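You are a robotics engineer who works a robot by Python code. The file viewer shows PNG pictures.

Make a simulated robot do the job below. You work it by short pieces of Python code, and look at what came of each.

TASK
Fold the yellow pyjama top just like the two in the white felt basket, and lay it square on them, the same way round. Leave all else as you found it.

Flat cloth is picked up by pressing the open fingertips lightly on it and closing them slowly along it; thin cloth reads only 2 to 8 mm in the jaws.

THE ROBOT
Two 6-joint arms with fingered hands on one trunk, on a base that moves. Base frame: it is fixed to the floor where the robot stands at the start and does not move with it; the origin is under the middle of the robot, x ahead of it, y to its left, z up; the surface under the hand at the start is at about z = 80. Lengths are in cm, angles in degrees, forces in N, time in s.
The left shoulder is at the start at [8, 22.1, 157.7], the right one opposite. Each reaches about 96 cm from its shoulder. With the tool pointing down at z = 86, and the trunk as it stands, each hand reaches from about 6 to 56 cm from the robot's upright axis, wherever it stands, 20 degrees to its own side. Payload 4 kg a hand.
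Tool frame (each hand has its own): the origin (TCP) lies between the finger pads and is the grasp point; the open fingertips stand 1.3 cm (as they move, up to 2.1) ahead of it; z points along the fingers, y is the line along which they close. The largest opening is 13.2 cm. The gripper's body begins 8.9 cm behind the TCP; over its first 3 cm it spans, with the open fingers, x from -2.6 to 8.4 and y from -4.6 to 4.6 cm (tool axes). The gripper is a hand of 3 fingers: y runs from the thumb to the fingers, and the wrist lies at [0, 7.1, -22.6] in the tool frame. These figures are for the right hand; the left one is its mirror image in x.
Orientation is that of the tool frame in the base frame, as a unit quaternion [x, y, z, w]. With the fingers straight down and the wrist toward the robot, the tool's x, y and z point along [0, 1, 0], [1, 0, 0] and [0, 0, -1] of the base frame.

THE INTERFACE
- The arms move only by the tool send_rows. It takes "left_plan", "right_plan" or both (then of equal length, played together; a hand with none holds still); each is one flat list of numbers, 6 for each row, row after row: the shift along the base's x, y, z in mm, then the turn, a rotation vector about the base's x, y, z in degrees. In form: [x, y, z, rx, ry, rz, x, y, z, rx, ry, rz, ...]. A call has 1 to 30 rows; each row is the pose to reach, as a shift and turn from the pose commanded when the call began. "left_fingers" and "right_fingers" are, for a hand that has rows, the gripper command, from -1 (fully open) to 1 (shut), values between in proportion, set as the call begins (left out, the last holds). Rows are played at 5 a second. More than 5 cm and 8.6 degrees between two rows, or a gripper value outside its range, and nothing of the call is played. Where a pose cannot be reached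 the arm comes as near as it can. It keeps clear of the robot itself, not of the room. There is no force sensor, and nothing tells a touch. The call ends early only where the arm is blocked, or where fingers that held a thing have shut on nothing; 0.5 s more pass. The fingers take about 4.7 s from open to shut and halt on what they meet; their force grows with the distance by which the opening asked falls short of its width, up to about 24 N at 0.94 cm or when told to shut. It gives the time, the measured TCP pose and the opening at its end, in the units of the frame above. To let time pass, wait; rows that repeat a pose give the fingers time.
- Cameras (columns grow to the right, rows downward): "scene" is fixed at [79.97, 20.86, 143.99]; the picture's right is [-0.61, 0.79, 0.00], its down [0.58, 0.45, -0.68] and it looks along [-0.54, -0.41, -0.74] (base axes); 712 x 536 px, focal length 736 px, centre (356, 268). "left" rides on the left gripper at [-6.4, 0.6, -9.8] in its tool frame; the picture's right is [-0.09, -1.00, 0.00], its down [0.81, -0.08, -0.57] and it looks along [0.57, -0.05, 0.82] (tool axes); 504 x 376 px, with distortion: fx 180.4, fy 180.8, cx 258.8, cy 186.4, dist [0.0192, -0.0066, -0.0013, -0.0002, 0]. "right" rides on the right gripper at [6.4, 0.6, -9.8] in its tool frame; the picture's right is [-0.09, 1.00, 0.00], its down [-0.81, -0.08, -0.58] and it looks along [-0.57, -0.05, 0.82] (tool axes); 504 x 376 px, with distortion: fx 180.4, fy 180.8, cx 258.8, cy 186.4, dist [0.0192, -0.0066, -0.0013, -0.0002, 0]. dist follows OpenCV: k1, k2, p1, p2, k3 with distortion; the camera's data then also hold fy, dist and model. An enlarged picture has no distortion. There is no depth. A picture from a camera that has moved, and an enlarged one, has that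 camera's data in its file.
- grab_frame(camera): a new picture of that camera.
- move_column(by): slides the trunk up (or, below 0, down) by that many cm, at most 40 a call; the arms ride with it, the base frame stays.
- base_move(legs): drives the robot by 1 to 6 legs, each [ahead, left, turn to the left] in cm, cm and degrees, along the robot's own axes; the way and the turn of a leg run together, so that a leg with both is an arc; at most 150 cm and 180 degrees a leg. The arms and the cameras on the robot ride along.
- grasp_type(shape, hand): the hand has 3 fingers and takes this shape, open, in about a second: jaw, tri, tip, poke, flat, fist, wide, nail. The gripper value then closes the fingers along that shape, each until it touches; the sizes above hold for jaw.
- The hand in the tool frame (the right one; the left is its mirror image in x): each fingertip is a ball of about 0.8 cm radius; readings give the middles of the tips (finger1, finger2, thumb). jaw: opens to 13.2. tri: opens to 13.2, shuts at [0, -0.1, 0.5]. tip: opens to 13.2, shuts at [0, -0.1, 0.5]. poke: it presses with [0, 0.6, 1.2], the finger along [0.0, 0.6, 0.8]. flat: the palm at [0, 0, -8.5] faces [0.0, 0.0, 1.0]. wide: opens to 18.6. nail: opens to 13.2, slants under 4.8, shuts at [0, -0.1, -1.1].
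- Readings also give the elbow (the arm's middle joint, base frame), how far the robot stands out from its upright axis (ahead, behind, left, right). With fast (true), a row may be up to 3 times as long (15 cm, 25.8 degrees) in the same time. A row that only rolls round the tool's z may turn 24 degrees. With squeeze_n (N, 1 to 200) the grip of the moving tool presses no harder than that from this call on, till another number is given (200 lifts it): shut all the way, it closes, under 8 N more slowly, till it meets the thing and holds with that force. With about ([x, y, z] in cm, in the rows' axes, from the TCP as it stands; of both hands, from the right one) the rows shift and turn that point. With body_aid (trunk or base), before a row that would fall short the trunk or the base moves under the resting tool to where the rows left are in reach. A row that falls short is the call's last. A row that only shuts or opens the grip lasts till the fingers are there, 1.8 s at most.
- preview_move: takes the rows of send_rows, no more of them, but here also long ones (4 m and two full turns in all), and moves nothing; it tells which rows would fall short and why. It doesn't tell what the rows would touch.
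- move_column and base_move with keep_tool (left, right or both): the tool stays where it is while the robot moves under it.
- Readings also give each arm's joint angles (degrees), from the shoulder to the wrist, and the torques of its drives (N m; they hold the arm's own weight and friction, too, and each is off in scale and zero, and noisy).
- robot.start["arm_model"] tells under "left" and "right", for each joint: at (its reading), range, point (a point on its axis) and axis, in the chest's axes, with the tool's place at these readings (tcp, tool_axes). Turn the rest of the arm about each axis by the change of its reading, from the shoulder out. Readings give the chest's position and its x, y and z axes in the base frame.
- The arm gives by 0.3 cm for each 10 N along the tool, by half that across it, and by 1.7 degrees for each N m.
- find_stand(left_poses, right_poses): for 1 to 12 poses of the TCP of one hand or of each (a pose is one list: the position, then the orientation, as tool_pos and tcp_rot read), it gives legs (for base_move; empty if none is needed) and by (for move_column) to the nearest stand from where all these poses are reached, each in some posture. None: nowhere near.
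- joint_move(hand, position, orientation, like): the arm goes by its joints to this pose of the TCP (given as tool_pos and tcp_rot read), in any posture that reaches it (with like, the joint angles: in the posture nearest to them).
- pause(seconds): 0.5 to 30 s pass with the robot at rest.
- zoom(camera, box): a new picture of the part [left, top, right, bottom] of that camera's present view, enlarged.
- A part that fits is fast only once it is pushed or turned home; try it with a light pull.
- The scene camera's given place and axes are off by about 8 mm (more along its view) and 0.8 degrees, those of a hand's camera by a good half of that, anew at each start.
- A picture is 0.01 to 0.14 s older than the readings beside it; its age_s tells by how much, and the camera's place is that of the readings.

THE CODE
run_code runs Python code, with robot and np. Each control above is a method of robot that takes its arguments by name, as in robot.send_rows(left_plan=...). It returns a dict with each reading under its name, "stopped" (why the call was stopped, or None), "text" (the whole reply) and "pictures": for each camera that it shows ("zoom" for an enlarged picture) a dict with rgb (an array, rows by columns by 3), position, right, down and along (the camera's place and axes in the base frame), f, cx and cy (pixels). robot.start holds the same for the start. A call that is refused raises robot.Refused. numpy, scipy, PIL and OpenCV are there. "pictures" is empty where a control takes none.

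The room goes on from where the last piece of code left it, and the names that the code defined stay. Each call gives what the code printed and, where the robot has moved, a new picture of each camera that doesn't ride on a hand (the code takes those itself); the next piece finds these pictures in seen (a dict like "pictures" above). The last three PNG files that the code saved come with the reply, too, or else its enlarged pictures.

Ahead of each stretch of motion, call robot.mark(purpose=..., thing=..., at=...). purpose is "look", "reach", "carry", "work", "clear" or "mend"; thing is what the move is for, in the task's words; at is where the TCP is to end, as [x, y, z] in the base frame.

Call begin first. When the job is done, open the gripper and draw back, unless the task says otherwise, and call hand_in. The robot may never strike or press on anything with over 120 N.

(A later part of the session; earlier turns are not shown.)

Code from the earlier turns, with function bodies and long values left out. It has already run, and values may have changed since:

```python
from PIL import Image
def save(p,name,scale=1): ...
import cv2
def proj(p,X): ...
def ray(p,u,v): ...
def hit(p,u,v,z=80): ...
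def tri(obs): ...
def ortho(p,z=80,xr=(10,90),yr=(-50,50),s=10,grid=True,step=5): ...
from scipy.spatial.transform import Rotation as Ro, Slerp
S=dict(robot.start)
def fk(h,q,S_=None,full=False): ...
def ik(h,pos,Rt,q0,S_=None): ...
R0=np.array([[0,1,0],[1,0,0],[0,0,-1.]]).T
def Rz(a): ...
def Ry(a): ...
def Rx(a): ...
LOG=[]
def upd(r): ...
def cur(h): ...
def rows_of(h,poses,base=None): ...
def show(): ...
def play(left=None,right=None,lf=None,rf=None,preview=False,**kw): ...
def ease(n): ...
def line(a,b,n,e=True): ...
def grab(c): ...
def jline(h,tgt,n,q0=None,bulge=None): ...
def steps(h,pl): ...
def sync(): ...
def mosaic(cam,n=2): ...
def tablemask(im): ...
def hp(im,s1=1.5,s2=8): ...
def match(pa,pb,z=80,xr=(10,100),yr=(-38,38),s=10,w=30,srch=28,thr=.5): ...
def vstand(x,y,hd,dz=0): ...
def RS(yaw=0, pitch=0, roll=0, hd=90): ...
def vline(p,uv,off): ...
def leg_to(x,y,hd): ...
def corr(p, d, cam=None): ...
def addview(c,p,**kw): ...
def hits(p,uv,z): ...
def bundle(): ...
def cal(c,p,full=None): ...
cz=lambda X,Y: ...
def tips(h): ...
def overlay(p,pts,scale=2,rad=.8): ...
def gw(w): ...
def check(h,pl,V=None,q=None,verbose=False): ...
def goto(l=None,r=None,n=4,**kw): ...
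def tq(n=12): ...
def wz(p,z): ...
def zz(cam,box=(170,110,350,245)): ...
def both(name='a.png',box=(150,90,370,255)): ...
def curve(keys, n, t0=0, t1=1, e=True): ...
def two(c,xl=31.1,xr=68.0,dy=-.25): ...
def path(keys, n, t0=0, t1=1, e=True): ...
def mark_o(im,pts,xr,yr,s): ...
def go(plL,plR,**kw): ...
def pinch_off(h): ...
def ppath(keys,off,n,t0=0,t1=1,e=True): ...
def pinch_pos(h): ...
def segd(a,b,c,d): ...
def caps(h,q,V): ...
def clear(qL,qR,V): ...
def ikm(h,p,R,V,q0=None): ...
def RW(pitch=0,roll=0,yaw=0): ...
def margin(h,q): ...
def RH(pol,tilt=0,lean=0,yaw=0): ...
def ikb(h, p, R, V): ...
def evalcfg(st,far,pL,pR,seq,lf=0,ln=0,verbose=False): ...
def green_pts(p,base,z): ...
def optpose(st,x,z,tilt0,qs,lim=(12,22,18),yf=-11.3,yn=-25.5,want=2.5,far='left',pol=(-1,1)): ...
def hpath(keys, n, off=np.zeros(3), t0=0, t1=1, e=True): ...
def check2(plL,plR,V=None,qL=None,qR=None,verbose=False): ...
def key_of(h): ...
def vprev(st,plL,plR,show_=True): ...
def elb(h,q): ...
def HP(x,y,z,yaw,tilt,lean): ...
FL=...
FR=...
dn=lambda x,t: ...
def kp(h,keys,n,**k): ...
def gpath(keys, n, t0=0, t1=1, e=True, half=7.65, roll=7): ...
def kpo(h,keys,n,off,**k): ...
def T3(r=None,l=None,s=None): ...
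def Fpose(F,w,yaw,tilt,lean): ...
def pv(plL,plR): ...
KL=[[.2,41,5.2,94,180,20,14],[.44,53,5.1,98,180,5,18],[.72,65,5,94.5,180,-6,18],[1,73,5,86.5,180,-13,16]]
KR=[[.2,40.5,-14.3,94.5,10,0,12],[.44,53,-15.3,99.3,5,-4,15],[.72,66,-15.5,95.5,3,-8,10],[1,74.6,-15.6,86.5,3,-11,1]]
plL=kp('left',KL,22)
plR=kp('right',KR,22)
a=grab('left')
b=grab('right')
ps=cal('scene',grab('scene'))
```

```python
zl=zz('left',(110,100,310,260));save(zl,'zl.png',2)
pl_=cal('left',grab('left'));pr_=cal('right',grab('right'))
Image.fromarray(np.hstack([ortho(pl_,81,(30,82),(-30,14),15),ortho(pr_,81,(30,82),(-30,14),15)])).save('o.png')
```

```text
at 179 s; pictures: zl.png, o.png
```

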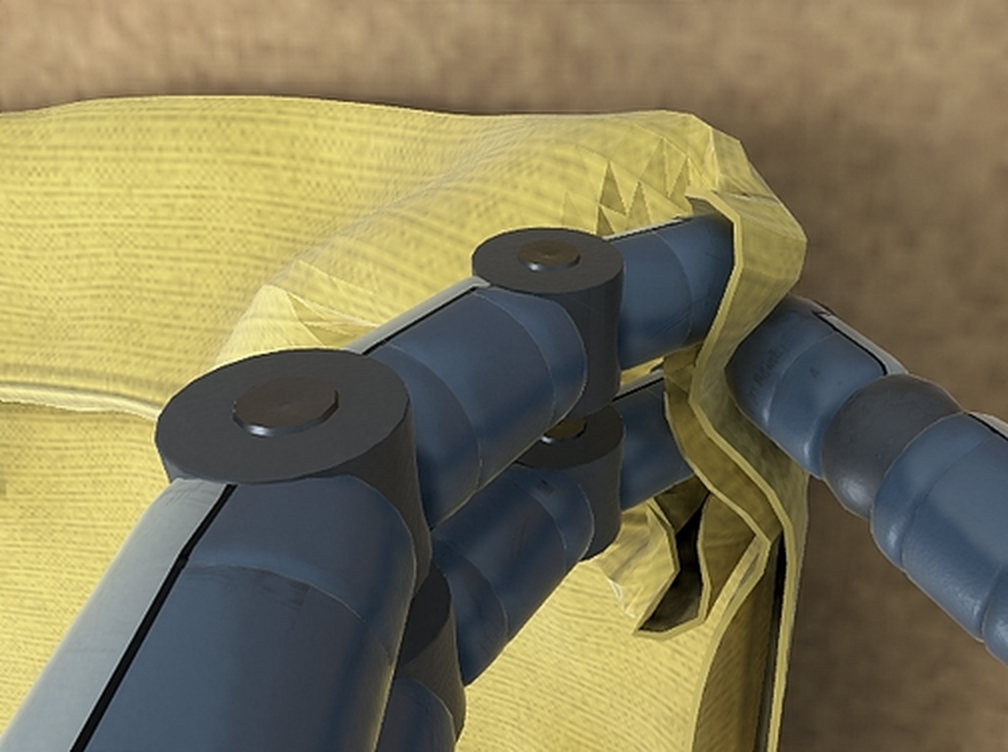

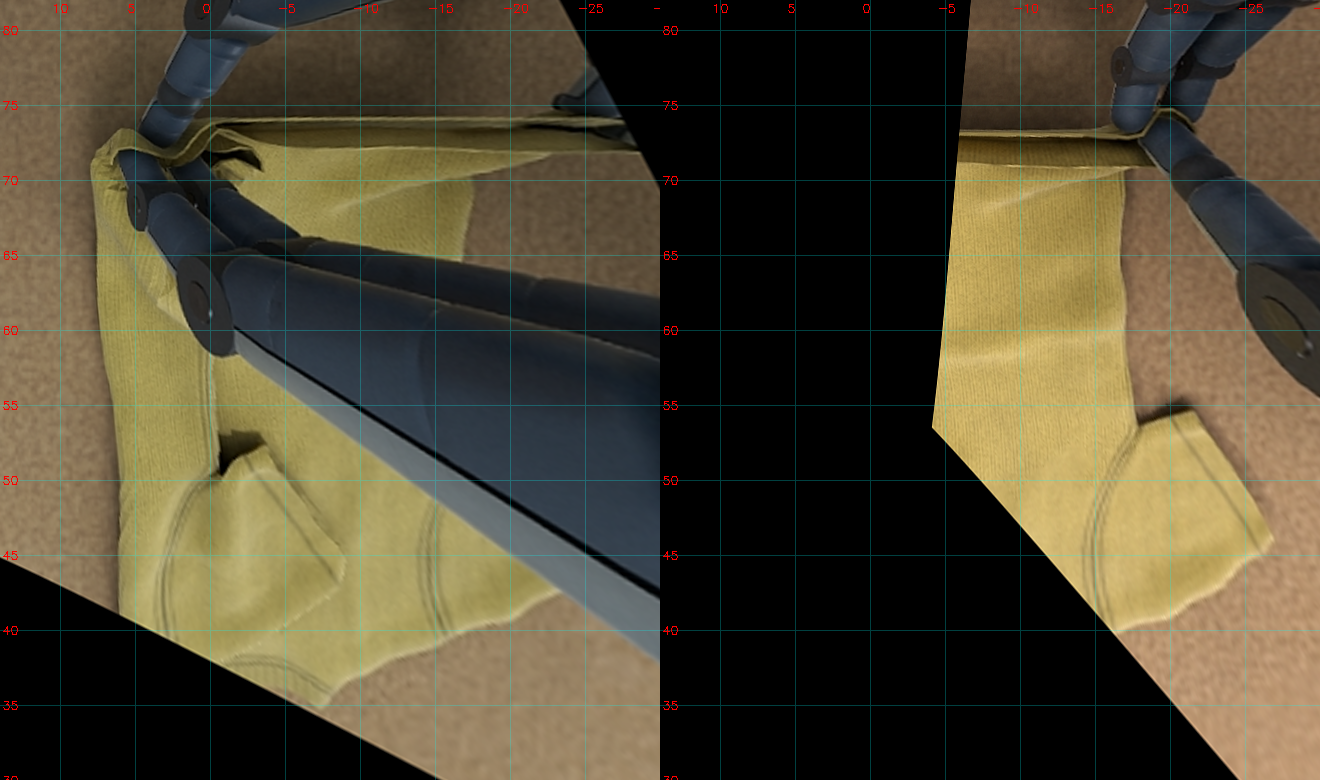

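```python
robot.mark(purpose='mend',thing='hem of the yellow pyjama top (lay it down)',at=[76,-15.9,82.5])
go(kp('left',[[1,74.4,5,82.9,180,-13,12]],4),kp('right',[[1,76.1,-15.9,82.6,3,-11,0]],4))
robot.mark(purpose='clear',thing='hem of the yellow pyjama top',at=[78,-16,82.4])
go(kp('left',[[1,76,5,82.5,180,-9,8]],5),kp('right',[[1,78.2,-16,82.4,3,-10,-1]],5),lf=gw(3),rf=gw(3))
a,b=both('h.png',(130,80,370,260))
print(tips('left'),tips('right'))
```

```text
every row is in reach
left fingertips at the last pose, as now bent (base frame): [[74.0, 6.3, 82.7], [73.7, 3.9, 82.2], [75.1, 5.1, 82.3]]
right fingertips at the last pose, as now bent (base frame): [[76.5, -14.6, 82.3], [76.8, -17.0, 82.1], [75.6, -15.9, 82.6]]
left [74.55  5.02 82.99] cmd [74.4  5.  82.9] roterr 0.1 w 0.0 q [-44.8, 32.8, 0.0, 28.4, 17.5, -35.1, 122.2] tq [0.4, 20.49, 0.13, 5.19, -0.01, 0.58, -0.11]
right [ 76.19 -15.87  82.63] cmd [ 76.1 -15.9  82.6] roterr 0.3 w 0.45 q [20.6, -17.0, 0.0, 87.5, 43.9, -97.6, 56.6] tq [-0.22, 1.03, 0.05, 5.41, 0.47, -0.39, 0.08]
t 180.4 stopped None base [54.16, -43.01, 85.2] chest [54.59, -42.81, 155.46]
left hand would fall short: row 5 (row 5: the arm is stretched; short by 0.4 cm and 1.0 degrees; the last pose is in reach with the trunk moved by -10.0 cm; with body_aid the robot looks for a place from which the rows are in reach)
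left fingertips at the last pose, as now bent (base frame): [[75.6, 6.3, 82.2], [75.4, 3.9, 81.8], [76.7, 5.0, 82.0]]
right fingertips at the last pose, as now bent (base frame): [[78.6, -14.8, 82.0], [78.9, -17.1, 81.9], [77.7, -16.0, 82.4]]
Traceback (most recent call last):
  File "code99", line 4, in <module>
    go(kp('left',[[1,76,5,82.5,180,-9,8]],5),kp('right',[[1,78.2,-16,82.4,3,-10,-1]],5),lf=gw(3),rf=gw(3))
    ~~^^^^^^^^^^^^^^^^^^^^^^^^^^^^^^^^^^^^^^^^^^^^^^^^^^^^^^^^^^^^^^^^^^^^^^^^^^^^^^^^^^^^^^^^^^^^^^^^^^^^
  File "code34", line 14, in go
    if 'every row' not in r['text']: raise Exception('not in reach')
                                     ^^^^^^^^^^^^^^^^^^^^^^^^^^^^^^^
Exception: not in reach
at 180 s; pictures: scene
```

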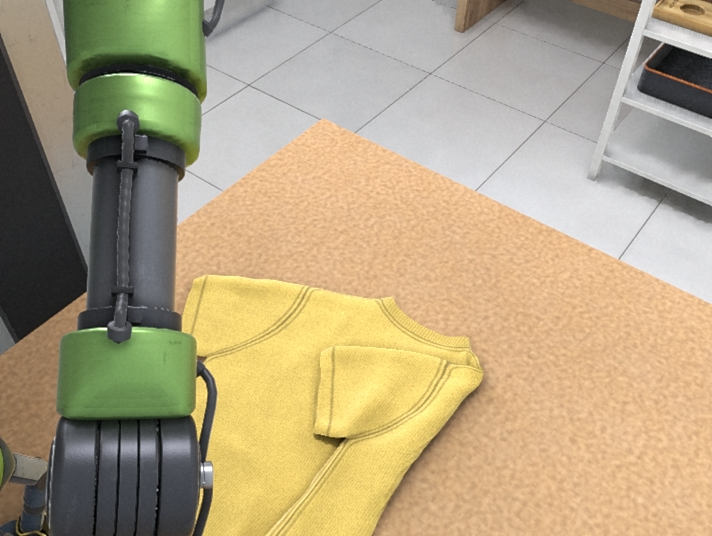

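```python
for tl,ln in [(-8,14),(-5,14),(-3,12),(0,10),(-5,18)]:
    plL=kp('left',[[.4,76,5,82.5,180,(tl-13)/2,ln],[.8,80,5,82.3,180,tl,ln],[1,81,5,85,180,tl,ln]],10)
    print(tl,ln,pv(plL,None));check('left',plL)
a,b=both('h.png',(130,80,370,260))
```

```text
-8 14 left hand would fall short: row 6, 7, 8, 9, 10 (row 6: the arm is stretched; short by 1.6 cm and 1.0 degrees
left max err 1.62 qmin [-48.  34.   0.  12.  19. -33. 109.] qmax [-45.  43.   0.  26.  32. -20. 120.] max dq 6.8
-5 14 left hand would fall short: row 6, 7, 8, 9 (row 6: the arm is stretched; short by 0.9 cm and 1.0 degrees
left max err 1.20 qmin [-47.  33.   0.  12.  19. -33. 102.] qmax [-44.  42.   0.  27.  40. -20. 120.] max dq 8.1
-3 12 left hand would fall short: row 6, 7, 8, 9 (row 6: the arm is stretched; short by 0.8 cm and 1.0 degrees
left max err 1.14 qmin [-46.  33.   0.  12.  20. -33.  96.] qmax [-44.  42.   0.  26.  46. -21. 120.] max dq 8.8
0 10 left hand would fall short: row 6, 7, 8, 9 (row 6: the arm is stretched; short by 0.6 cm and 1.0 degrees
left max err 1.01 qmin [-45.  34.   0.  12.  21. -34.  89.] qmax [-43.  41.   0.  26.  55. -23. 119.] max dq 9.4
-5 18 left hand would fall short: row 7, 8, 9 (row 7: the arm is stretched; short by 1.2 cm and 1.0 degrees
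left max err 0.88 qmin [-49.  30.   0.  12.  17. -33. 103.] qmax [-45.  41.   0.  30.  36. -16. 121.] max dq 12.7
at 180 s; pictures: scene, h.png
```

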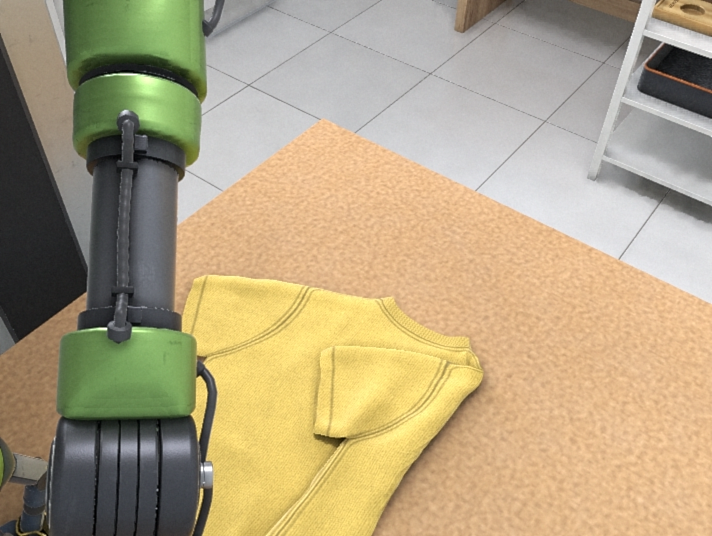

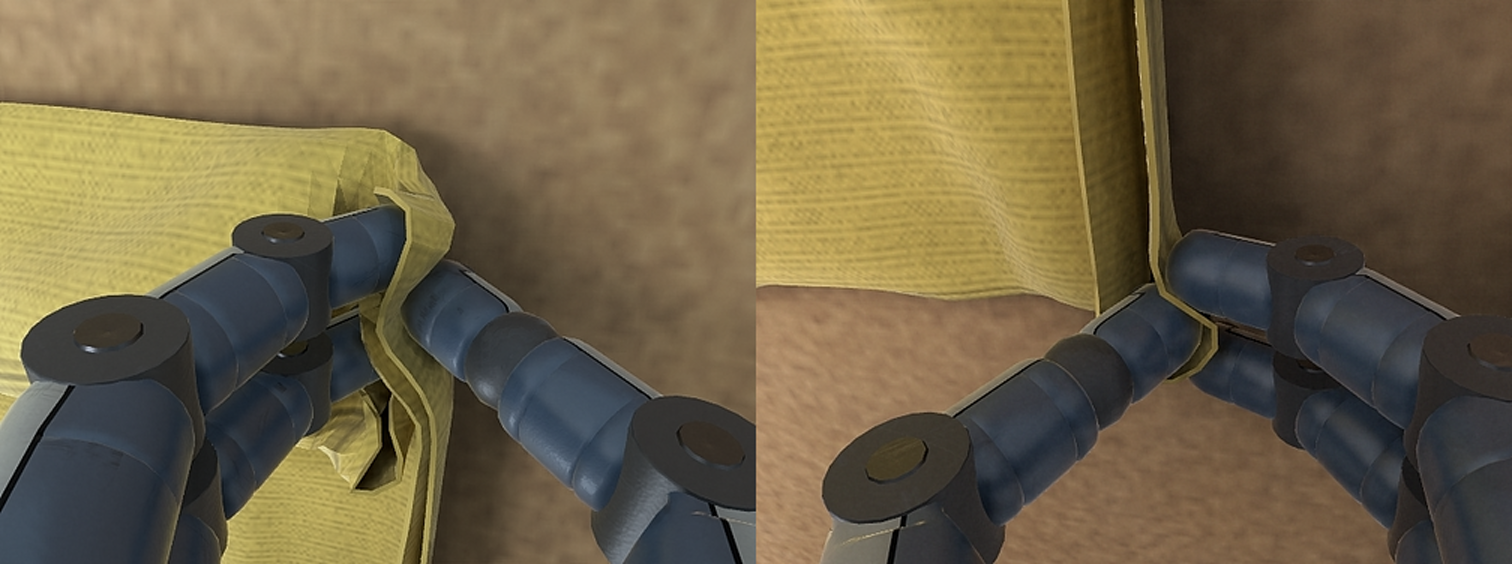

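```python
def keyq(p,q):
    R=Ro.from_quat(q).as_matrix();e=Ro.from_matrix(R@R0.T).as_euler('YXZ',degrees=True);return '(%.1f %.1f %.1f | %d %d %d)'%(*p,e[2],-e[0],e[1])
for L in LOG:
    if 'left_tool_pos' in L and 'robot x, y, heading' in L:
        print(L['t'],L['robot x, y, heading'],round(L['chest position'][2]-157.65,1),'L',keyq(L['left_tool_pos'],L['left_tcp_rot']),L['left_gripper_width'],'R',keyq(L['right_tool_pos'],L['right_tcp_rot']),L['right_gripper_width'])
```

```text
4.0 [-0.16, -0.02, 0.0] 0.0 L (55.7 17.3 92.0 | 0 0 0) 13.18 R (53.9 -14.0 108.0 | 87 19 0) 13.18
8.0 [-24.44, -35.3, 0.2] 0.0 L (31.5 -17.5 92.0 | 0 0 0) 13.18 R (29.9 -48.8 108.2 | 88 19 0) 13.18
12.4 [29.41, -77.63, 90.5] 0.0 L (11.2 -21.8 92.0 | 90 0 0) 13.18 R (42.6 -23.2 108.1 | 178 0 19) 13.18
16.5 [48.97, -45.55, 90.1] 0.0 L (31.6 10.1 92.1 | 90 0 0) 13.18 R (62.9 8.3 108.2 | 177 0 19) 13.18
17.9 [48.97, -45.55, 90.1] -5.0 L (31.6 10.2 87.1 | 90 0 0) 13.18 R (62.9 8.4 103.2 | 177 0 19) 13.18
22.7 [48.97, -45.55, 90.1] -5.0 L (31.2 6.1 84.0 | 90 0 0) 4.99 R (67.9 5.9 83.9 | 90 0 0) 4.9
24.2 [48.97, -45.55, 90.1] -5.0 L (31.1 6.1 81.7 | 90 0 0) 4.96 R (67.9 6.0 81.6 | 90 0 1) 4.93
25.2 [48.97, -45.55, 90.1] -4.9 L (31.2 6.1 81.6 | 90 0 0) 5.02 R (67.9 6.0 81.5 | 90 0 0) 5.06
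29.2 [48.97, -45.57, 90.1] -5.0 L (31.2 5.9 81.5 | 90 0 0) 1.34 R (67.9 5.7 81.4 | 90 0 0) 1.44
33.5 [48.97, -45.56, 90.1] -5.0 L (31.1 4.0 92.0 | 90 0 23) 0.99 R (68.0 3.8 92.0 | 90 0 24) 0.83
38.3 [48.97, -45.55, 90.1] -5.0 L (31.1 12.4 115.5 | 89 0 60) 0.99 R (68.0 12.3 115.4 | 89 0 59) 0.8
43.5 [48.97, -45.55, 90.1] -5.0 L (31.1 -8.4 98.2 | 89 0 45) 0.99 R (68.0 -8.6 98.1 | 90 0 45) 0.8
48.1 [48.97, -45.55, 90.1] -5.0 L (30.9 -24.3 83.3 | 89 0 35) 0.99 R (68.2 -24.5 83.2 | 89 0 35) 0.8
52.2 [48.97, -45.55, 90.1] -5.0 L (30.9 -26.6 89.0 | 89 0 15) 3.78 R (68.1 -26.8 89.0 | 89 0 15) 3.58
53.1 [48.97, -45.55, 90.1] -2.0 L (31.0 -26.6 92.0 | 89 0 15) 3.78 R (68.1 -26.9 91.9 | 90 0 15) 3.58
57.3 [48.97, -45.55, 90.1] -2.0 L (38.7 3.5 83.6 | 75 0 1) 4.29 R (67.8 -3.8 83.6 | 89 0 2) 4.16
59.0 [48.97, -45.56, 90.1] -2.0 L (38.5 3.3 81.6 | 75 0 0) 4.26 R (67.8 -4.0 81.5 | 90 0 0) 4.19
62.5 [48.97, -45.56, 90.1] -2.0 L (38.4 3.1 81.4 | 75 0 0) 1.12 R (67.8 -4.1 81.5 | 90 0 0) 0.74
65.3 [48.97, -45.56, 90.1] -2.0 L (38.2 -4.8 90.7 | 84 0 22) 0.61 R (67.8 -7.1 85.2 | 89 0 17) 0.54
69.0 [48.97, -45.55, 90.1] -2.0 L (37.7 -20.0 83.9 | 105 0 29) 0.58 R (67.8 -12.4 83.4 | 89 0 29) 0.54
72.8 [48.97, -45.55, 90.1] -2.0 L (39.0 -26.3 86.5 | 100 0 16) 2.98 R (67.8 -17.9 86.0 | 89 0 16) 3.04
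77.6 [48.97, -45.55, 90.1] -2.0 L (40.9 -23.8 86.1 | 115 0 9) 3.01 R (67.8 -17.9 86.0 | 89 0 16) 3.04
79.5 [46.5, -51.14, 90.5] -2.0 L (38.6 -29.6 86.1 | 115 0 9) 3.01 R (65.5 -23.7 86.0 | 89 0 15) 3.04
81.4 [45.98, -53.93, 85.9] -2.0 L (39.5 -31.8 86.1 | 111 0 9) 3.01 R (66.7 -27.8 86.0 | 85 1 16) 3.04
86.2 [45.98, -53.93, 85.9] -2.0 L (68.7 -11.1 83.8 | -179 0 0) 4.16 R (68.8 -25.3 83.8 | -6 1 1) 4.19
87.6 [45.97, -53.93, 86.0] -2.0 L (68.5 -11.4 81.6 | 179 -1 0) 4.22 R (69.1 -25.3 81.7 | -3 0 0) 4.26
88.9 [45.97, -53.93, 86.0] -2.0 L (67.6 -11.4 81.5 | 179 -1 0) 2.3 R (68.4 -25.2 81.4 | -3 0 0) 2.43
91.0 [45.98, -53.93, 85.9] -2.0 L (67.4 -11.4 81.5 | 179 -1 0) 1.22 R (68.2 -25.2 81.4 | -3 0 0) 1.12
94.8 [45.98, -53.93, 85.9] -2.0 L (55.6 -11.6 96.1 | -179 17 1) 0.9 R (56.0 -25.5 96.1 | -3 12 13) 0.8
100.3 [45.98, -53.93, 85.9] -2.0 L (32.5 -11.9 86.1 | -179 32 -2) 0.86 R (32.5 -25.8 86.1 | 0 16 0) 0.8
105.6 [45.98, -53.93, 85.9] -2.0 L (31.6 -11.6 84.4 | -179 32 -2) 0.86 R (31.7 -25.5 84.3 | 0 19 0) 0.8
109.5 [45.98, -53.93, 85.9] -2.0 L (24.7 -11.6 86.9 | -179 24 -2) 3.04 R (25.2 -25.4 86.8 | 0 4 5) 2.94
114.0 [45.98, -53.93, 85.9] -2.0 L (31.2 -11.4 86.2 | 89 5 6) 4.58 R (47.0 -11.4 86.2 | 90 -5 6) 4.51
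116.0 [45.98, -53.93, 85.9] -2.0 L (31.1 -11.9 81.8 | 90 7 -3) 4.58 R (46.4 -11.4 81.9 | 89 -7 -3) 4.58
117.5 [45.97, -53.93, 85.9] -2.0 L (31.2 -13.3 81.6 | 90 7 -3) 2.27 R (46.4 -12.8 81.7 | 89 -6 -3) 2.4
119.6 [45.98, -53.92, 85.9] -2.0 L (31.1 -13.6 81.6 | 90 7 -2) 1.57 R (46.4 -13.0 81.7 | 89 -7 -2) 1.5
122.8 [45.98, -53.92, 85.9] -2.0 L (31.2 -16.1 92.1 | 89 6 25) 1.12 R (46.4 -15.9 92.0 | 89 -7 25) 0.99
126.5 [45.98, -53.93, 85.9] -2.0 L (31.1 -12.1 102.5 | 79 12 54) 1.12 R (46.4 -12.1 102.5 | 100 -12 54) 0.99
130.9 [45.98, -53.93, 85.9] -2.0 L (36.1 -17.6 111.0 | 78 13 57) 1.12 R (51.5 -17.6 111.1 | 100 -12 57) 0.99
131.9 [45.98, -53.93, 85.9] 1.0 L (36.1 -17.6 113.9 | 79 13 57) 1.12 R (51.5 -17.7 114.0 | 100 -12 57) 0.99
138.4 [45.98, -53.93, 85.9] 1.0 L (36.1 -5.0 90.6 | 87 7 16) 1.12 R (51.4 -5.0 90.6 | 92 -7 16) 0.93
142.4 [47.08, -45.0, 86.1] 1.0 L (36.2 -4.9 90.5 | 87 7 16) 1.12 R (51.5 -4.9 90.6 | 92 -7 16) 0.93
144.4 [47.08, -45.0, 86.1] 1.0 L (36.1 0.9 85.5 | 88 7 9) 1.12 R (51.5 1.0 85.5 | 91 -6 9) 0.93
145.7 [47.08, -44.99, 86.1] -2.2 L (36.2 1.0 82.4 | 88 7 9) 1.12 R (51.5 1.0 82.4 | 91 -6 9) 0.9
147.1 [47.08, -45.0, 86.1] -2.2 L (36.2 3.0 82.6 | 88 7 9) 1.02 R (51.5 2.9 82.6 | 91 -7 9) 0.83
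150.3 [47.08, -45.0, 86.1] -2.2 L (36.2 8.4 87.5 | 87 7 17) 3.58 R (51.5 8.4 87.4 | 92 -7 17) 3.52
152.2 [54.15, -43.01, 85.2] -2.2 L (43.9 10.1 87.5 | 86 7 17) 3.58 R (59.3 9.8 87.5 | 91 -7 17) 3.52
157.6 [54.16, -43.01, 85.2] -2.2 L (27.6 5.0 86.5 | 179 29 3) 3.58 R (30.6 -14.0 86.5 | 0 9 3) 3.52
160.6 [54.16, -43.01, 85.2] -2.2 L (34.9 5.6 83.2 | -179 34 0) 3.58 R (34.5 -14.2 82.5 | 0 21 0) 3.52
164.5 [54.16, -43.01, 85.2] -2.2 L (35.4 5.6 83.1 | -179 34 0) 0.0 R (35.0 -14.3 82.1 | 0 21 0) 0.0
167.1 [54.16, -43.01, 85.2] -2.2 L (35.2 5.4 87.7 | 179 32 3) 0.0 R (33.0 -15.0 85.4 | 8 12 4) 3.65
169.0 [54.16, -43.01, 85.2] -2.2 L (35.2 5.4 87.7 | 179 32 3) 0.0 R (33.8 -11.8 81.9 | 18 6 7) 3.65
170.4 [54.16, -43.01, 85.2] -2.2 L (35.2 5.4 87.7 | 179 32 3) 0.0 R (34.9 -11.3 81.9 | 18 6 7) 1.18
171.8 [54.16, -43.01, 85.2] -2.2 L (35.2 5.4 87.7 | 179 32 3) 0.0 R (35.0 -11.2 81.9 | 18 6 7) 0.51
173.1 [54.16, -43.01, 85.2] -2.2 L (35.2 5.4 87.7 | 179 32 3) 0.0 R (36.3 -12.0 86.3 | 14 5 8) 0.48
179.1 [54.16, -43.01, 85.2] -2.2 L (73.1 5.0 86.6 | 179 -12 15) 0.0 R (74.7 -15.5 86.5 | 2 -11 1) 0.45
180.4 [54.16, -43.01, 85.2] -2.2 L (74.5 5.0 83.0 | 179 -13 11) 0.0 R (76.2 -15.9 82.6 | 2 -11 0) 0.45
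at 180 s; pictures: none, as the robot has not moved
```

```python
CL=[[0,49.2,-23,81.3,125,0,0],[.15,49.2,-22,85.5,120,0,8],[.5,49,-12,91.5,90,0,15],[.85,48.8,-3.5,86,62,0,8],[1,48.8,-1.8,83.3,55,0,2]]
CR=[[0,74.8,-16,81.3,90,0,0],[.15,74.8,-15.3,83,90,0,4],[.5,74.8,-11.5,85.3,90,0,8],[.85,74.8,-8.7,84,90,0,4],[1,74.8,-8.2,83.2,90,0,2]]
qL0=np.array([-5,20,0,55,0,-110,0.]);qR0=np.array([0,20,0,55,0,-110,0.])
for st in [(54.16,-43,85.2,-2.2),(54.16,-43,85.2,-4.2),(60,-43,90,-2.2),(60,-48,90,-2.2),(60,-54,90,-2.2),(58,-54,86,-2.2),(60,-50,90,0)]:
    print(st);V=vstand(*st)
    plL=hpath(CL,12,e=False);plR=hpath(CR,12,e=False)
    plL=[HP(*CL[0][1:])]+plL;plR=[HP(*CR[0][1:])]+plR
    check2(plL,plR,V,qL0,qR0)
```

```text
(54.16, -43, 85.2, -2.2)
left max err 0.19 qmin [ -38.  -27.    0.   65.   -5. -115.   -6.] qmax [-24.   9.   0. 109.  38. -84.  66.] max dq 9.3
right max err 0.00 qmin [  -9.  -14.    0.   78.    2. -114.    4.] qmax [  -8.   -2.    0.   93.    3. -112.    5.] max dq 3.9
clear (np.float64(8.527103238241871), 'wr', 'wr') [10.3 10.4 10.5 10.5 10.3 10.2 10.1  9.8  9.5  9.3  9.1  8.7  8.5]
(54.16, -43, 85.2, -4.2)
left max err 1.27 qmin [ -38.  -28.    0.   71.   -5. -115.   -6.] qmax [-24.   7.   0. 113.  38. -86.  68.] max dq 9.6
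right max err 0.93 qmin [  -9.  -15.    0.   83.    2. -115.    4.] qmax [  -8.   -4.    0.   97.    3. -115.    5.] max dq 3.6
clear (np.float64(8.835447372430345), 'wr', 'wr') [10.3 10.4 10.5 10.5 10.3 10.2 10.1  9.8  9.5  9.5  9.5  9.1  8.8]
(60, -43, 90, -2.2)
left max err 0.34 qmin [ -27.  -29.    0.   67.  -10. -115.  -14.] qmax [-21.   8.   0. 110.  33. -92.  52.] max dq 8.8
right max err 0.00 qmin [ -16.  -15.    0.   80.    8. -113.   13.] qmax [ -12.   -4.    0.   94.   11. -110.   17.] max dq 3.8
clear (np.float64(8.525010911454448), 'wr', 'wr') [10.3 10.4 10.5 10.5 10.3 10.2 10.1  9.8  9.5  9.3  9.   8.7  8.5]
(60, -48, 90, -2.2)
left max err 0.39 qmin [ -21.  -22.    0.   55.  -11. -115.  -15.] qmax [-18.  17.   0. 105.  31. -97.  49.] max dq 10.7
right max err 0.00 qmin [ -14.   -8.    0.   71.    7. -113.   11.] qmax [ -11.    4.    0.   88.    9. -111.   14.] max dq 4.2
clear (np.float64(8.525253801492816), 'wr', 'wr') [10.3 10.4 10.5 10.5 10.3 10.2 10.1  9.7  9.4  9.3  9.   8.7  8.5]
(60, -54, 90, -2.2)
left max err 0.32 qmin [ -18.  -14.    0.   30.  -12. -115.  -15.] qmax [-14.  32.   0.  98.  30. -98.  47.] max dq 18.6
right max err 0.00 qmin [ -11.    1.    0.   57.    6. -112.    9.] qmax [  -9.   15.    0.   78.    8. -110.   12.] max dq 4.8
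clear (np.float64(8.525586196674386), 'wr', 'wr') [10.3 10.4 10.5 10.5 10.3 10.2 10.   9.7  9.5  9.3  9.   8.7  8.5]
(58, -54, 86, -2.2)
left max err 0.32 qmin [ -17.  -15.    0.   37.  -11. -115.  -14.] qmax [-14.  28.   0. 100.  31. -98.  50.] max dq 15.7
right max err 0.00 qmin [ -13.    3.    0.   54.    5. -112.    7.] qmax [ -11.   17.    0.   75.    6. -109.    9.] max dq 5.0
clear (np.float64(8.5260467937613), 'wr', 'wr') [10.3 10.4 10.5 10.5 10.3 10.2 10.   9.7  9.5  9.3  9.1  8.7  8.5]
(60, -50, 90, 0)
left max err 0.00 qmin [ -20.  -18.    0.   39.  -11. -113.  -14.] qmax [-16.  24.   0.  99.  30. -95.  47.] max dq 14.8
right max err 0.00 qmin [ -13.   -4.    0.   61.    7. -108.   10.] qmax [ -10.    9.    0.   80.    8. -107.   13.] max dq 4.7
clear (np.float64(8.525514182303166), 'wr', 'wr') [10.3 10.4 10.5 10.5 10.3 10.2 10.1  9.8  9.5  9.3  9.   8.7  8.5]
at 180 s; pictures: none, as the robot has not moved
```

```python
plL=[HP(*CL[0][1:])]+hpath(CL,10,e=False);plR=[HP(*CR[0][1:])]+hpath(CR,10,e=False)
for st in [(54.16,-43.01,85.2,-2.2),(57,-43,85.2,-2.2),(57,-40,86,-2.2),(60,-43,90,-2.2),(60,-46,90,-2.2),(58,-46,86,-2.2)]:
    vprev(st,[HP(62,-8,90,150,0,8)]+plL,[HP(78,-16,87,45,0,5)]+plR)
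```

```text
(54.16, -43.01, 85.2, -2.2) every row is in reach
(57, -43, 85.2, -2.2) left hand would fall short: row 9 (row 9: joint 5 at its end (1 is at the shoulder); short by 0.7 cm and 2.0 degrees
(57, -40, 86, -2.2) every row is in reach
(60, -43, 90, -2.2) left hand would fall short: row 9 (row 9: joint 5 at its end (1 is at the shoulder); short by 2.3 cm and 6.0 degrees
(60, -46, 90, -2.2) left hand would fall short: row 8, 9 (row 8: joint 5 at its end (1 is at the shoulder); short by 0.7 cm and 2.0 degrees
(58, -46, 86, -2.2) left hand would fall short: row 9 (row 9: joint 5 at its end (1 is at the shoulder); short by 3.1 cm and 9.0 degrees
at 180 s; pictures: scene
```

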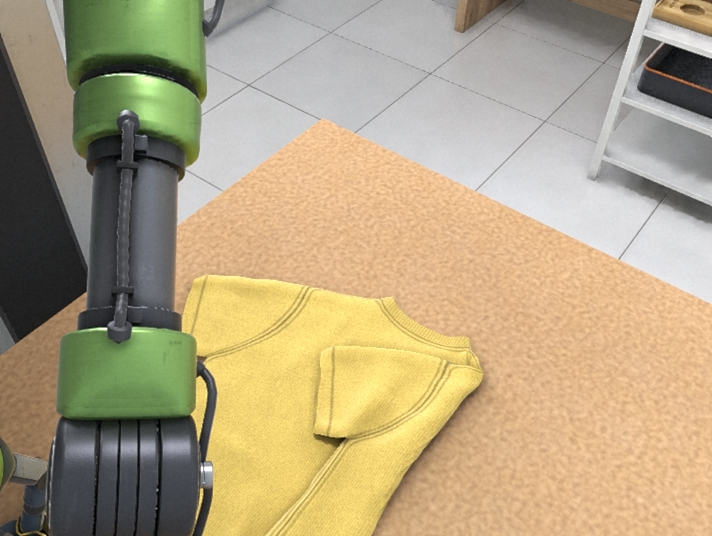

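```python
def sh(K,dx,dy): return [[k[0],k[1]+dx,k[2]+dy,*k[3:]] for k in K]
DL=sh(FL,7.4,16.6);DR=sh(FR,7.4,16.6)
dL=[HP(76,5.2,81.3,180,0,0)]+hpath(DL,12,e=False);dR=[HP(76.4,-8.6,81.3,-4,0,0)]+hpath(DR,12,e=False)
dL+=[HP(32,5,86.5,180,24,-2)];dR+=[HP(32.5,-9,86.5,0,4,5)]
eL=[HP(74.4,5,82.9,180,-13,12),HP(77,5,82.4,180,-8,8),HP(80.5,5,82.3,180,-5,6),HP(81,5,86,180,-3,6)]
eR=[HP(76.1,-15.9,82.6,3,-11,0),HP(78.5,-16,82.4,3,-10,0),HP(80.3,-16,82.6,3,-8,0),HP(80,-16.5,86,10,-5,2)]
for st in [(55,-38.5,86,-2.2),(54.2,-38,85.2,-2.2),(55.5,-38,85.2,-2.2),(56.5,-39,85.2,-2.2)]:
    print('exit');vprev(st,eL,eR)
    print('c');vprev(st,[HP(62,-8,90,150,0,8)]+plL,[HP(78,-16,87,45,0,5)]+plR)
    print('d');vprev(st,dL,dR)
    check2(dL,dR,vstand(*st),np.array(S['left_joint angles']),np.array(S['right_joint angles']))
```

```text
exit
(55, -38.5, 86, -2.2) left hand would fall short: row 3 (row 3: the arm is stretched; short by 0.4 cm and 0.0 degrees
c
(55, -38.5, 86, -2.2) every row is in reach
d
(55, -38.5, 86, -2.2) every row is in reach
left max err 0.00 qmin [ -42.   -7.    0.   30.   44. -105.   59.] qmax [ 30.  29.   0.  97.  70. -38. 113.] max dq 19.8
right max err 0.00 qmin [-66. -30.   0.  63.   7. -82.  70.] qmax [ 10.  13.   0. 120.  40. -46. 144.] max dq 16.3
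clear (np.float64(0.4428892288120192), 'fore', 'wr') [0.7 2.1 2.7 3.  3.  2.9 2.9 2.8 2.5 2.3 1.3 0.4 0.5 0.7]
exit
(54.2, -38, 85.2, -2.2) left hand would fall short: row 3 (row 3: the arm is stretched; short by 0.5 cm and 1.0 degrees
c
(54.2, -38, 85.2, -2.2) every row is in reach
d
(54.2, -38, 85.2, -2.2) every row is in reach
left max err 0.00 qmin [ -43.   -8.    0.   30.   44. -105.   60.] qmax [ 31.  29.   0.  98.  70. -37. 114.] max dq 19.8
right max err 0.00 qmin [-67. -30.   0.  65.   8. -83.  69.] qmax [ 11.  12.   0. 120.  39. -46. 144.] max dq 16.8
clear (np.float64(0.6299062061853871), 'fore', 'wr') [0.7 2.1 2.7 3.  3.  2.9 2.9 2.8 2.5 2.3 1.6 0.6 0.6 0.8]
exit
(55.5, -38, 85.2, -2.2) right hand would fall short: row 4 (row 4: the arm would meet the robot's body; short by 0.6 cm and 1.0 degrees
c
(55.5, -38, 85.2, -2.2) every row is in reach
d
(55.5, -38, 85.2, -2.2) every row is in reach
left max err 0.00 qmin [ -42.   -8.    0.   36.   43. -107.   59.] qmax [ 33.  26.   0.  98.  69. -40. 113.] max dq 17.1
right max err 0.00 qmin [-67. -30.   0.  62.   7. -81.  71.] qmax [  8.  14.   0. 120.  40. -45. 145.] max dq 16.1
clear (np.float64(-0.012469077612697888), 'fore', 'wr') [ 0.7  2.1  2.7  3.   3.   2.9  2.9  2.8  2.5  2.3  0.8 -0.   0.1  0.1]
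exit
(56.5, -39, 85.2, -2.2) right hand would fall short: row 4 (row 4: the arm would meet the robot's body; short by 0.6 cm and 1.0 degrees
c
(56.5, -39, 85.2, -2.2) every row is in reach
d
(56.5, -39, 85.2, -2.2) every row is in reach
left max err 0.00 qmin [ -40.   -7.    0.   36.   44. -107.   58.] qmax [ 33.  26.   0.  97.  69. -41. 111.] max dq 16.8
right max err 0.00 qmin [-67. -28.   0.  59.   7. -80.  73.] qmax [  5.  16.   0. 118.  41. -45. 144.] max dq 14.9
clear (np.float64(-0.29930963127250365), 'fore', 'wr') [ 0.7  2.1  2.7  3.   3.   2.9  2.9  2.8  2.5  2.1  0.5 -0.3 -0.1  0. ]
at 180 s; pictures: scene
```

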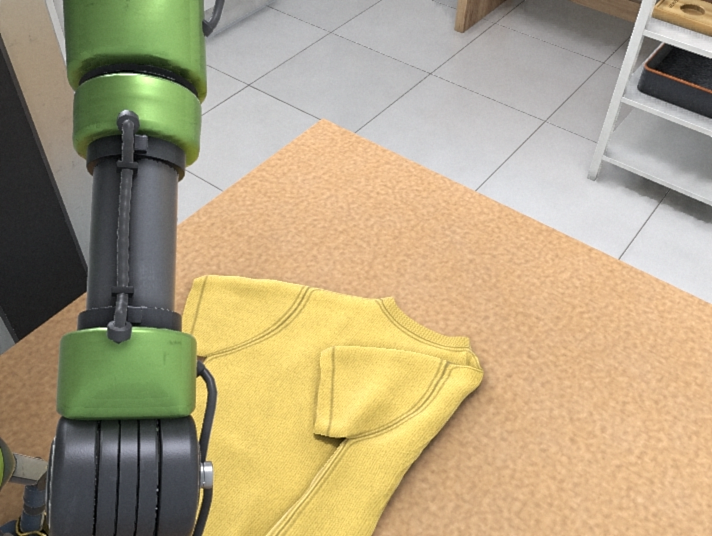

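```python
robot.mark(purpose='mend',thing='hem of the yellow pyjama top',at=[76.1,-15.9,82.6])
lg=leg_to(55,-38.5,86);print(lg)
r=robot.base_move(legs=[lg],keep_tool='both');upd(r);print(r['stopped']);sync();show()
print(key_of('left'),key_of('right'))
```

```text
[4.56, -0.49, 0.8]
None
left [74.42  4.94 82.99] cmd [74.42  4.94 82.99] roterr 0.0 w 0.0 q [-48.9, 23.0, 0.0, 45.0, 12.7, -41.0, 130.3] tq [0.92, 17.97, 0.05, 5.56, -0.05, 0.51, -0.1]
right [ 76.13 -15.88  82.59] cmd [ 76.13 -15.88  82.59] roterr 0.0 w 0.45 q [25.6, -23.2, 0.0, 91.6, 41.7, -98.9, 52.1] tq [-0.62, -0.58, -0.13, 5.18, 0.57, -0.41, 0.13]
t 182.2 stopped None base [55.1, -38.44, 85.9] chest [55.34, -38.41, 155.46]
[np.float64(74.42), np.float64(4.94), np.float64(82.99), np.float64(-179.67837562176285), np.float64(-13.262776150465069), np.float64(11.896021021370734)] [np.float64(76.13), np.float64(-15.88), np.float64(82.59), np.float64(3.0079988891077214), np.float64(-11.121474611697492), np.float64(-0.04859178321333128)]
at 182 s; pictures: scene
```

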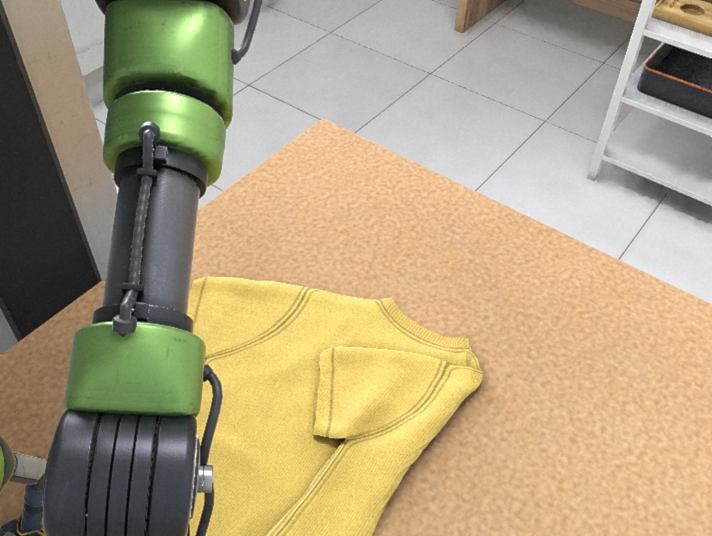

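```python
robot.mark(purpose='clear',thing='hem of the yellow pyjama top',at=[78.3,-16,82.4])
go(kp('left',[[1,76.2,5,82.35,180,-7,7]],5),kp('right',[[1,78.3,-16,82.4,3,-9,-1]],5),lf=gw(3),rf=gw(3))
a,b=both('h.png',(130,80,370,260))
print(tips('left'),tips('right'))
```

```text
every row is in reach
left fingertips at the last pose, as now bent (base frame): [[75.7, 6.3, 81.9], [75.5, 3.9, 81.6], [76.9, 5.1, 81.7]]
right fingertips at the last pose, as now bent (base frame): [[78.6, -14.7, 82.0], [78.9, -17.1, 81.9], [77.7, -16.0, 82.4]]
left [76.15  5.06 82.29] cmd [76.2   5.   82.35] roterr 0.2 w 3.14 q [-46.6, 25.8, 0.0, 39.2, 26.1, -38.1, 120.8] tq [0.39, 18.07, 0.05, 5.02, 0.2, 0.26, 0.01]
right [ 78.29 -15.95  82.33] cmd [ 78.3 -16.   82.4] roterr 0.3 w 3.04 q [28.8, -22.1, 0.0, 91.2, 38.3, -100.6, 50.6] tq [-0.14, 0.06, -0.05, 5.57, 0.5, -0.34, 0.02]
t 183.7 stopped None base [55.11, -38.44, 85.9] chest [55.38, -38.29, 155.46]
[array([73.88,  6.34, 82.22]), array([73.77,  3.95, 81.97]), array([78.56,  5.11, 81.56])] [array([ 80.42, -14.61,  81.37]), array([ 80.57, -17.08,  81.49]), array([ 75.84, -16.08,  82.33])]
at 184 s; pictures: scene, h.png
```

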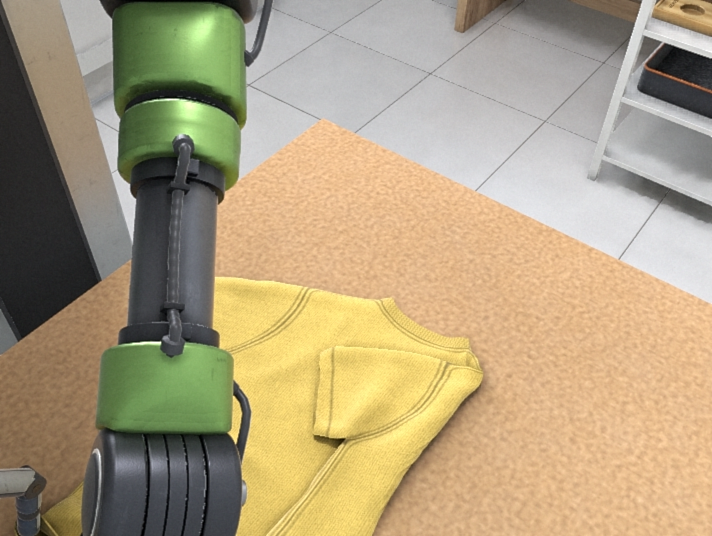

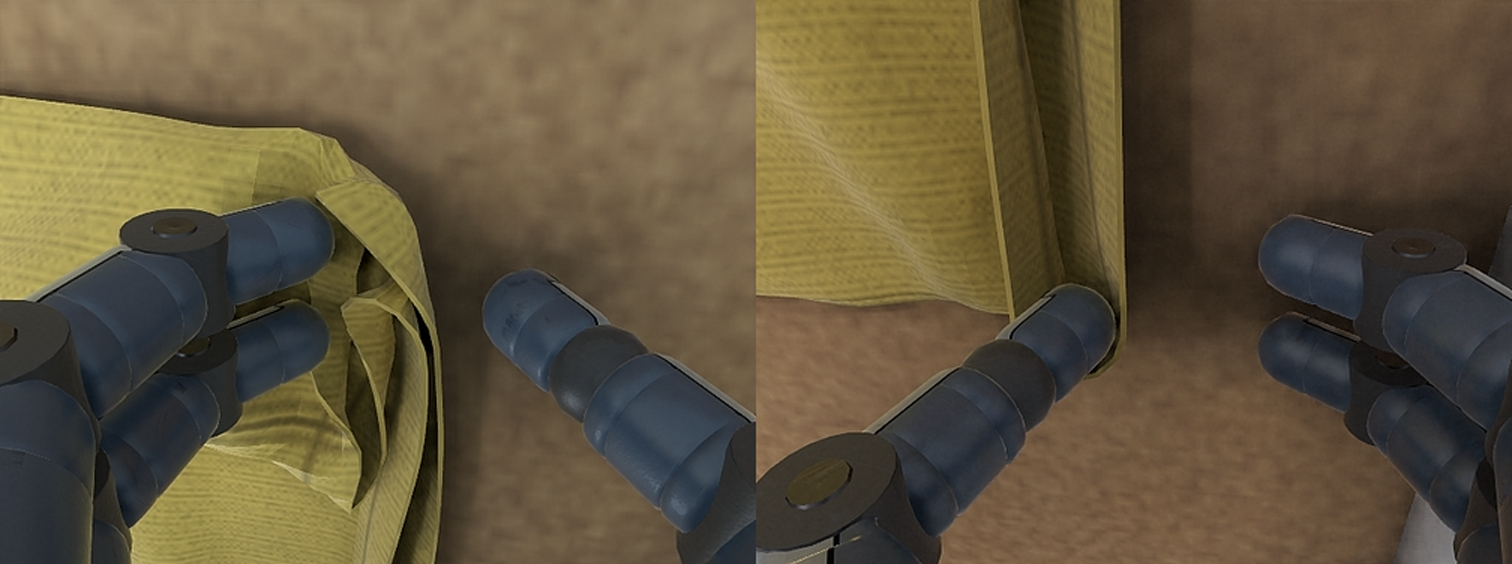

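```python
plL=kp('left',[[.45,79.6,5,82.2,180,-4,9],[.6,80,4.8,83.5,180,-3,9],[1,76,1,90,170,0,9]],11)
plR=kp('right',[[.25,78.9,-16,84,5,-7,0],[1,76.5,-17,88,45,-3,5]],11)
check2(plL,plR);print(steps('left',plL),steps('right',plR))
robot.mark(purpose='clear',thing='hem of the yellow pyjama top',at=[76,1,90])
go(plL,plR)
a,b=both('h.png',(90,50,410,290))
pl_=cal('left',grab('left'));pr_=cal('right',grab('right'))
Image.fromarray(np.hstack([ortho(pl_,81,(40,84),(-30,14),16),ortho(pr_,81,(40,84),(-30,14),16)])).save('o.png')
```

```text
left max err 0.00 qmin [-49.  11.   0.  27.  27. -55. 115.] qmax [-47.  32.   0.  73.  33. -29. 121.] max dq 9.6
right max err 0.00 qmin [  10.  -28.    0.   92.   24. -111.   31.] qmax [  29.  -22.    0.  107.   38. -101.   51.] max dq 3.5
clear (np.float64(4.715582036890979), 'wr', 'wr') [6.2 6.  5.8 5.7 5.7 5.8 6.1 5.8 5.3 4.9 4.7]
(np.float64(2.1343554689920916), np.float64(2.7945625036964894)) (np.float64(0.704329950436332), np.float64(6.879467870198525))
right hand would fall short: row 7, 8, 9, 10, 11 (row 7: the arm would meet the robot's body; short by 0.7 cm and 6.0 degrees; another posture of the arm reaches the last pose; with body_aid the robot looks for a place from which the rows are in reach)
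left fingertips at the last pose, as now bent (base frame): [[74.0, 2.7, 89.7], [73.6, 0.3, 89.3], [78.5, 0.7, 89.5]]
right fingertips at the last pose, as now bent (base frame): [[77.3, -14.5, 87.7], [79.0, -16.1, 87.4], [74.8, -18.6, 87.5]]
Traceback (most recent call last):
  File "code107", line 5, in <module>
    go(plL,plR)
    ~~^^^^^^^^^
  File "code34", line 14, in go
    if 'every row' not in r['text']: raise Exception('not in reach')
                                     ^^^^^^^^^^^^^^^^^^^^^^^^^^^^^^^
Exception: not in reach
at 184 s; pictures: scene
```

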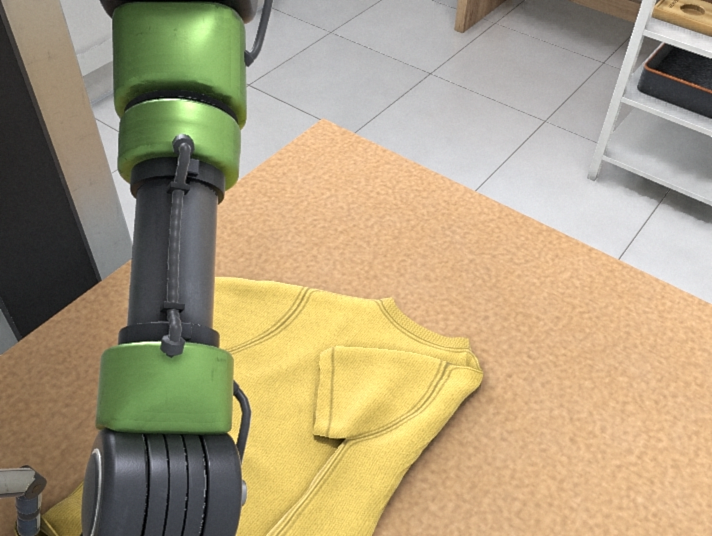

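```python
plR=kp('right',[[.25,78.9,-16,84,5,-4,0],[1,76.3,-16,87,45,3,2]],11)
check2(plL,plR);t=pv(plL,plR);print(t)
if 'every row' in t:
    go(plL,plR)
    a,b=both('h.png',(90,50,410,290))
    pl_=cal('left',grab('left'));pr_=cal('right',grab('right'))
    Image.fromarray(np.hstack([ortho(pl_,81,(40,84),(-30,14),16),ortho(pr_,81,(40,84),(-30,14),16)])).save('o.png')
```

```text
left max err 0.00 qmin [-49.  11.   0.  27.  27. -55. 115.] qmax [-47.  32.   0.  73.  33. -29. 121.] max dq 9.6
right max err 0.00 qmin [   2.  -26.    0.   93.   23. -108.   41.] qmax [ 28. -22.   0. 104.  38. -99.  53.] max dq 3.8
clear (np.float64(1.4406124594890848), 'wr', 'wr') [6.1 6.  5.7 5.6 5.5 5.6 4.5 3.4 2.5 1.8 1.4]
right hand would fall short: row 5, 6, 7, 8, 9, 10, 11 (row 5: the arm would meet the robot's body; short by 0.6 cm and 4.0 degrees
at 184 s; pictures: scene
```

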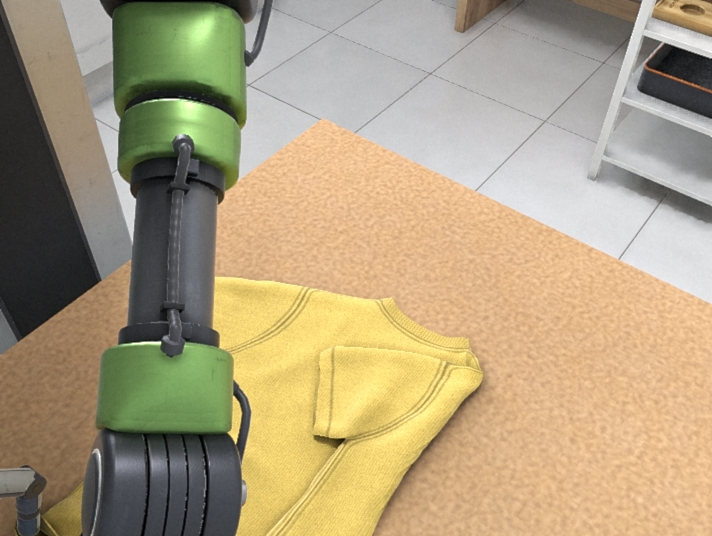

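```python
for k in [(78.5,-16,85,5,-9,-1),(77,-16,86,20,-9,-1),(77,-15,86,20,-5,-3),(76,-15,86,45,-5,0),(76,-15,86,45,0,0),(75,-16,86,70,-3,0),(75,-16,85,90,0,0),(75,-16,85,90,-5,0),(75,-16.5,81.3,90,0,0),(75,-14,87,45,-3,0)]:
    P=HP(*k);q,e=ik('right',*P,S['right_joint angles'])
    print(k,q.round(),round(e,2),fk('right',q,None,True)[2][3].round(1),pv(None,[P])[:130])
```

```text
(78.5, -16, 85, 5, -9, -1) [  28.  -23.    0.   97.   38. -105.   52.] 0.0 [ 71.9 -41.7 119.5] every row is in reach
(77, -16, 86, 20, -9, -1) [  21.  -23.    0.   98.   35. -110.   45.] 0.0 [ 73.2 -42.2 119.4] every row is in reach
(77, -15, 86, 20, -5, -3) [  16.  -21.    0.   98.   34. -108.   52.] 0.0 [ 74.4 -41.9 119.2] every row is in reach
(76, -15, 86, 45, -5, 0) [   9.  -21.    0.   98.   26. -113.   34.] 0.0 [ 75.8 -41.8 119. ] every row is in reach
(76, -15, 86, 45, 0, 0) [   4.  -21.    0.  100.   24. -110.   39.] 0.0 [ 76.5 -42.4 119.2] every row is in reach
(75, -16, 86, 70, -3, 0) [  -3.  -21.    0.   99.   16. -115.   20.] 0.45 [ 77.7 -42.5 119.2] right hand would fall short: row 1 (row 1: joint 5 at its end (1 is at the shoulder); short by 0.4 cm and 3.0 degrees
(75, -16, 85, 90, 0, 0) [ -11.  -20.    0.   97.    5. -115.    8.] 0.58 [ 79.1 -41.7 119. ] right hand would fall short: row 1 (row 1: joint 5 at its end (1 is at the shoulder); short by 0.8 cm and 16.0 degrees
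(75, -16, 85, 90, -5, 0) [  -7.  -20.    0.   97.    6. -115.    1.] 0.57 [ 78.3 -41.9 119. ] right hand would fall short: row 1 (row 1: joint 5 at its end (1 is at the shoulder); short by 1.0 cm and 20.0 degrees
(75, -16.5, 81.3, 90, 0, 0) [ -11.  -18.    0.   89.    5. -111.    7.] 0.0 [ 78.9 -40.3 118.6] every row is in reach
(75, -14, 87, 45, -3, 0) [   4.  -20.    0.  100.   27. -112.   39.] 0.0 [ 76.6 -41.7 119. ] every row is in reach
at 184 s; pictures: scene
```

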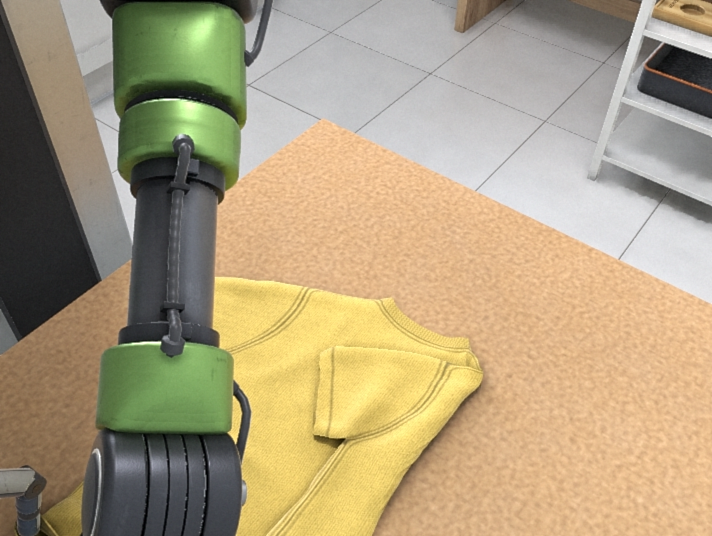

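```python
plL=kp('left',[[.45,79.6,5,82.2,180,-4,9],[.6,80,4.8,83.5,180,-3,9],[1,74,1.5,90,170,2,9]],11)
plR=kp('right',[[.4,78.5,-16,84.3,5,-9,-1],[1,77,-15.6,86,24,-8,-1]],11)
check2(plL,plR);t=pv(plL,plR);print(t)
if 'every row' in t:
    robot.mark(purpose='clear',thing='hem of the yellow pyjama top',at=[74,1.5,90])
    go(plL,plR)
    a,b=both('h.png',(90,50,410,290))
    pl_=cal('left',grab('left'));pr_=cal('right',grab('right'))
    Image.fromarray(np.hstack([ortho(pl_,81,(40,84),(-30,14),16),ortho(pr_,81,(40,84),(-30,14),16)])).save('o.png')
```

```text
left max err 0.00 qmin [-49.   8.   0.  27.  27. -55. 115.] qmax [-45.  32.   0.  76.  33. -29. 121.] max dq 10.5
right max err 0.00 qmin [  19.  -23.    0.   92.   34. -110.   44.] qmax [  29.  -22.    0.   98.   38. -101.   51.] max dq 1.9
clear (np.float64(3.6625875189704264), 'hand', 'cam') [6.1 5.9 5.7 5.5 5.4 5.3 5.  4.6 3.9 3.7 3.7]
every row is in reach
every row is in reach
left fingertips at the last pose, as now bent (base frame): [[72.0, 3.2, 89.6], [71.6, 0.8, 89.3], [76.5, 1.2, 89.6]]
right fingertips at the last pose, as now bent (base frame): [[78.5, -13.5, 85.3], [79.5, -15.7, 85.2], [74.8, -16.5, 85.9]]
left [73.98  1.56 89.94] cmd [74.   1.5 90. ] roterr 0.2 w 3.14 q [-44.8, 8.1, 0.0, 77.1, 31.3, -55.5, 114.6] tq [0.04, 13.36, -0.02, 6.06, 0.19, 0.21, 0.09]
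right [ 77.   -15.52  85.99] cmd [ 77.  -15.6  86. ] roterr 0.1 w 3.04 q [19.3, -22.3, 0.0, 98.4, 33.7, -110.4, 43.6] tq [-0.01, 0.23, -0.18, 5.82, 0.52, -0.45, 0.01]
t 186.9 stopped None base [55.1, -38.44, 85.9] chest [55.36, -38.33, 155.46]
at 187 s; pictures: scene, h.png, o.png
```

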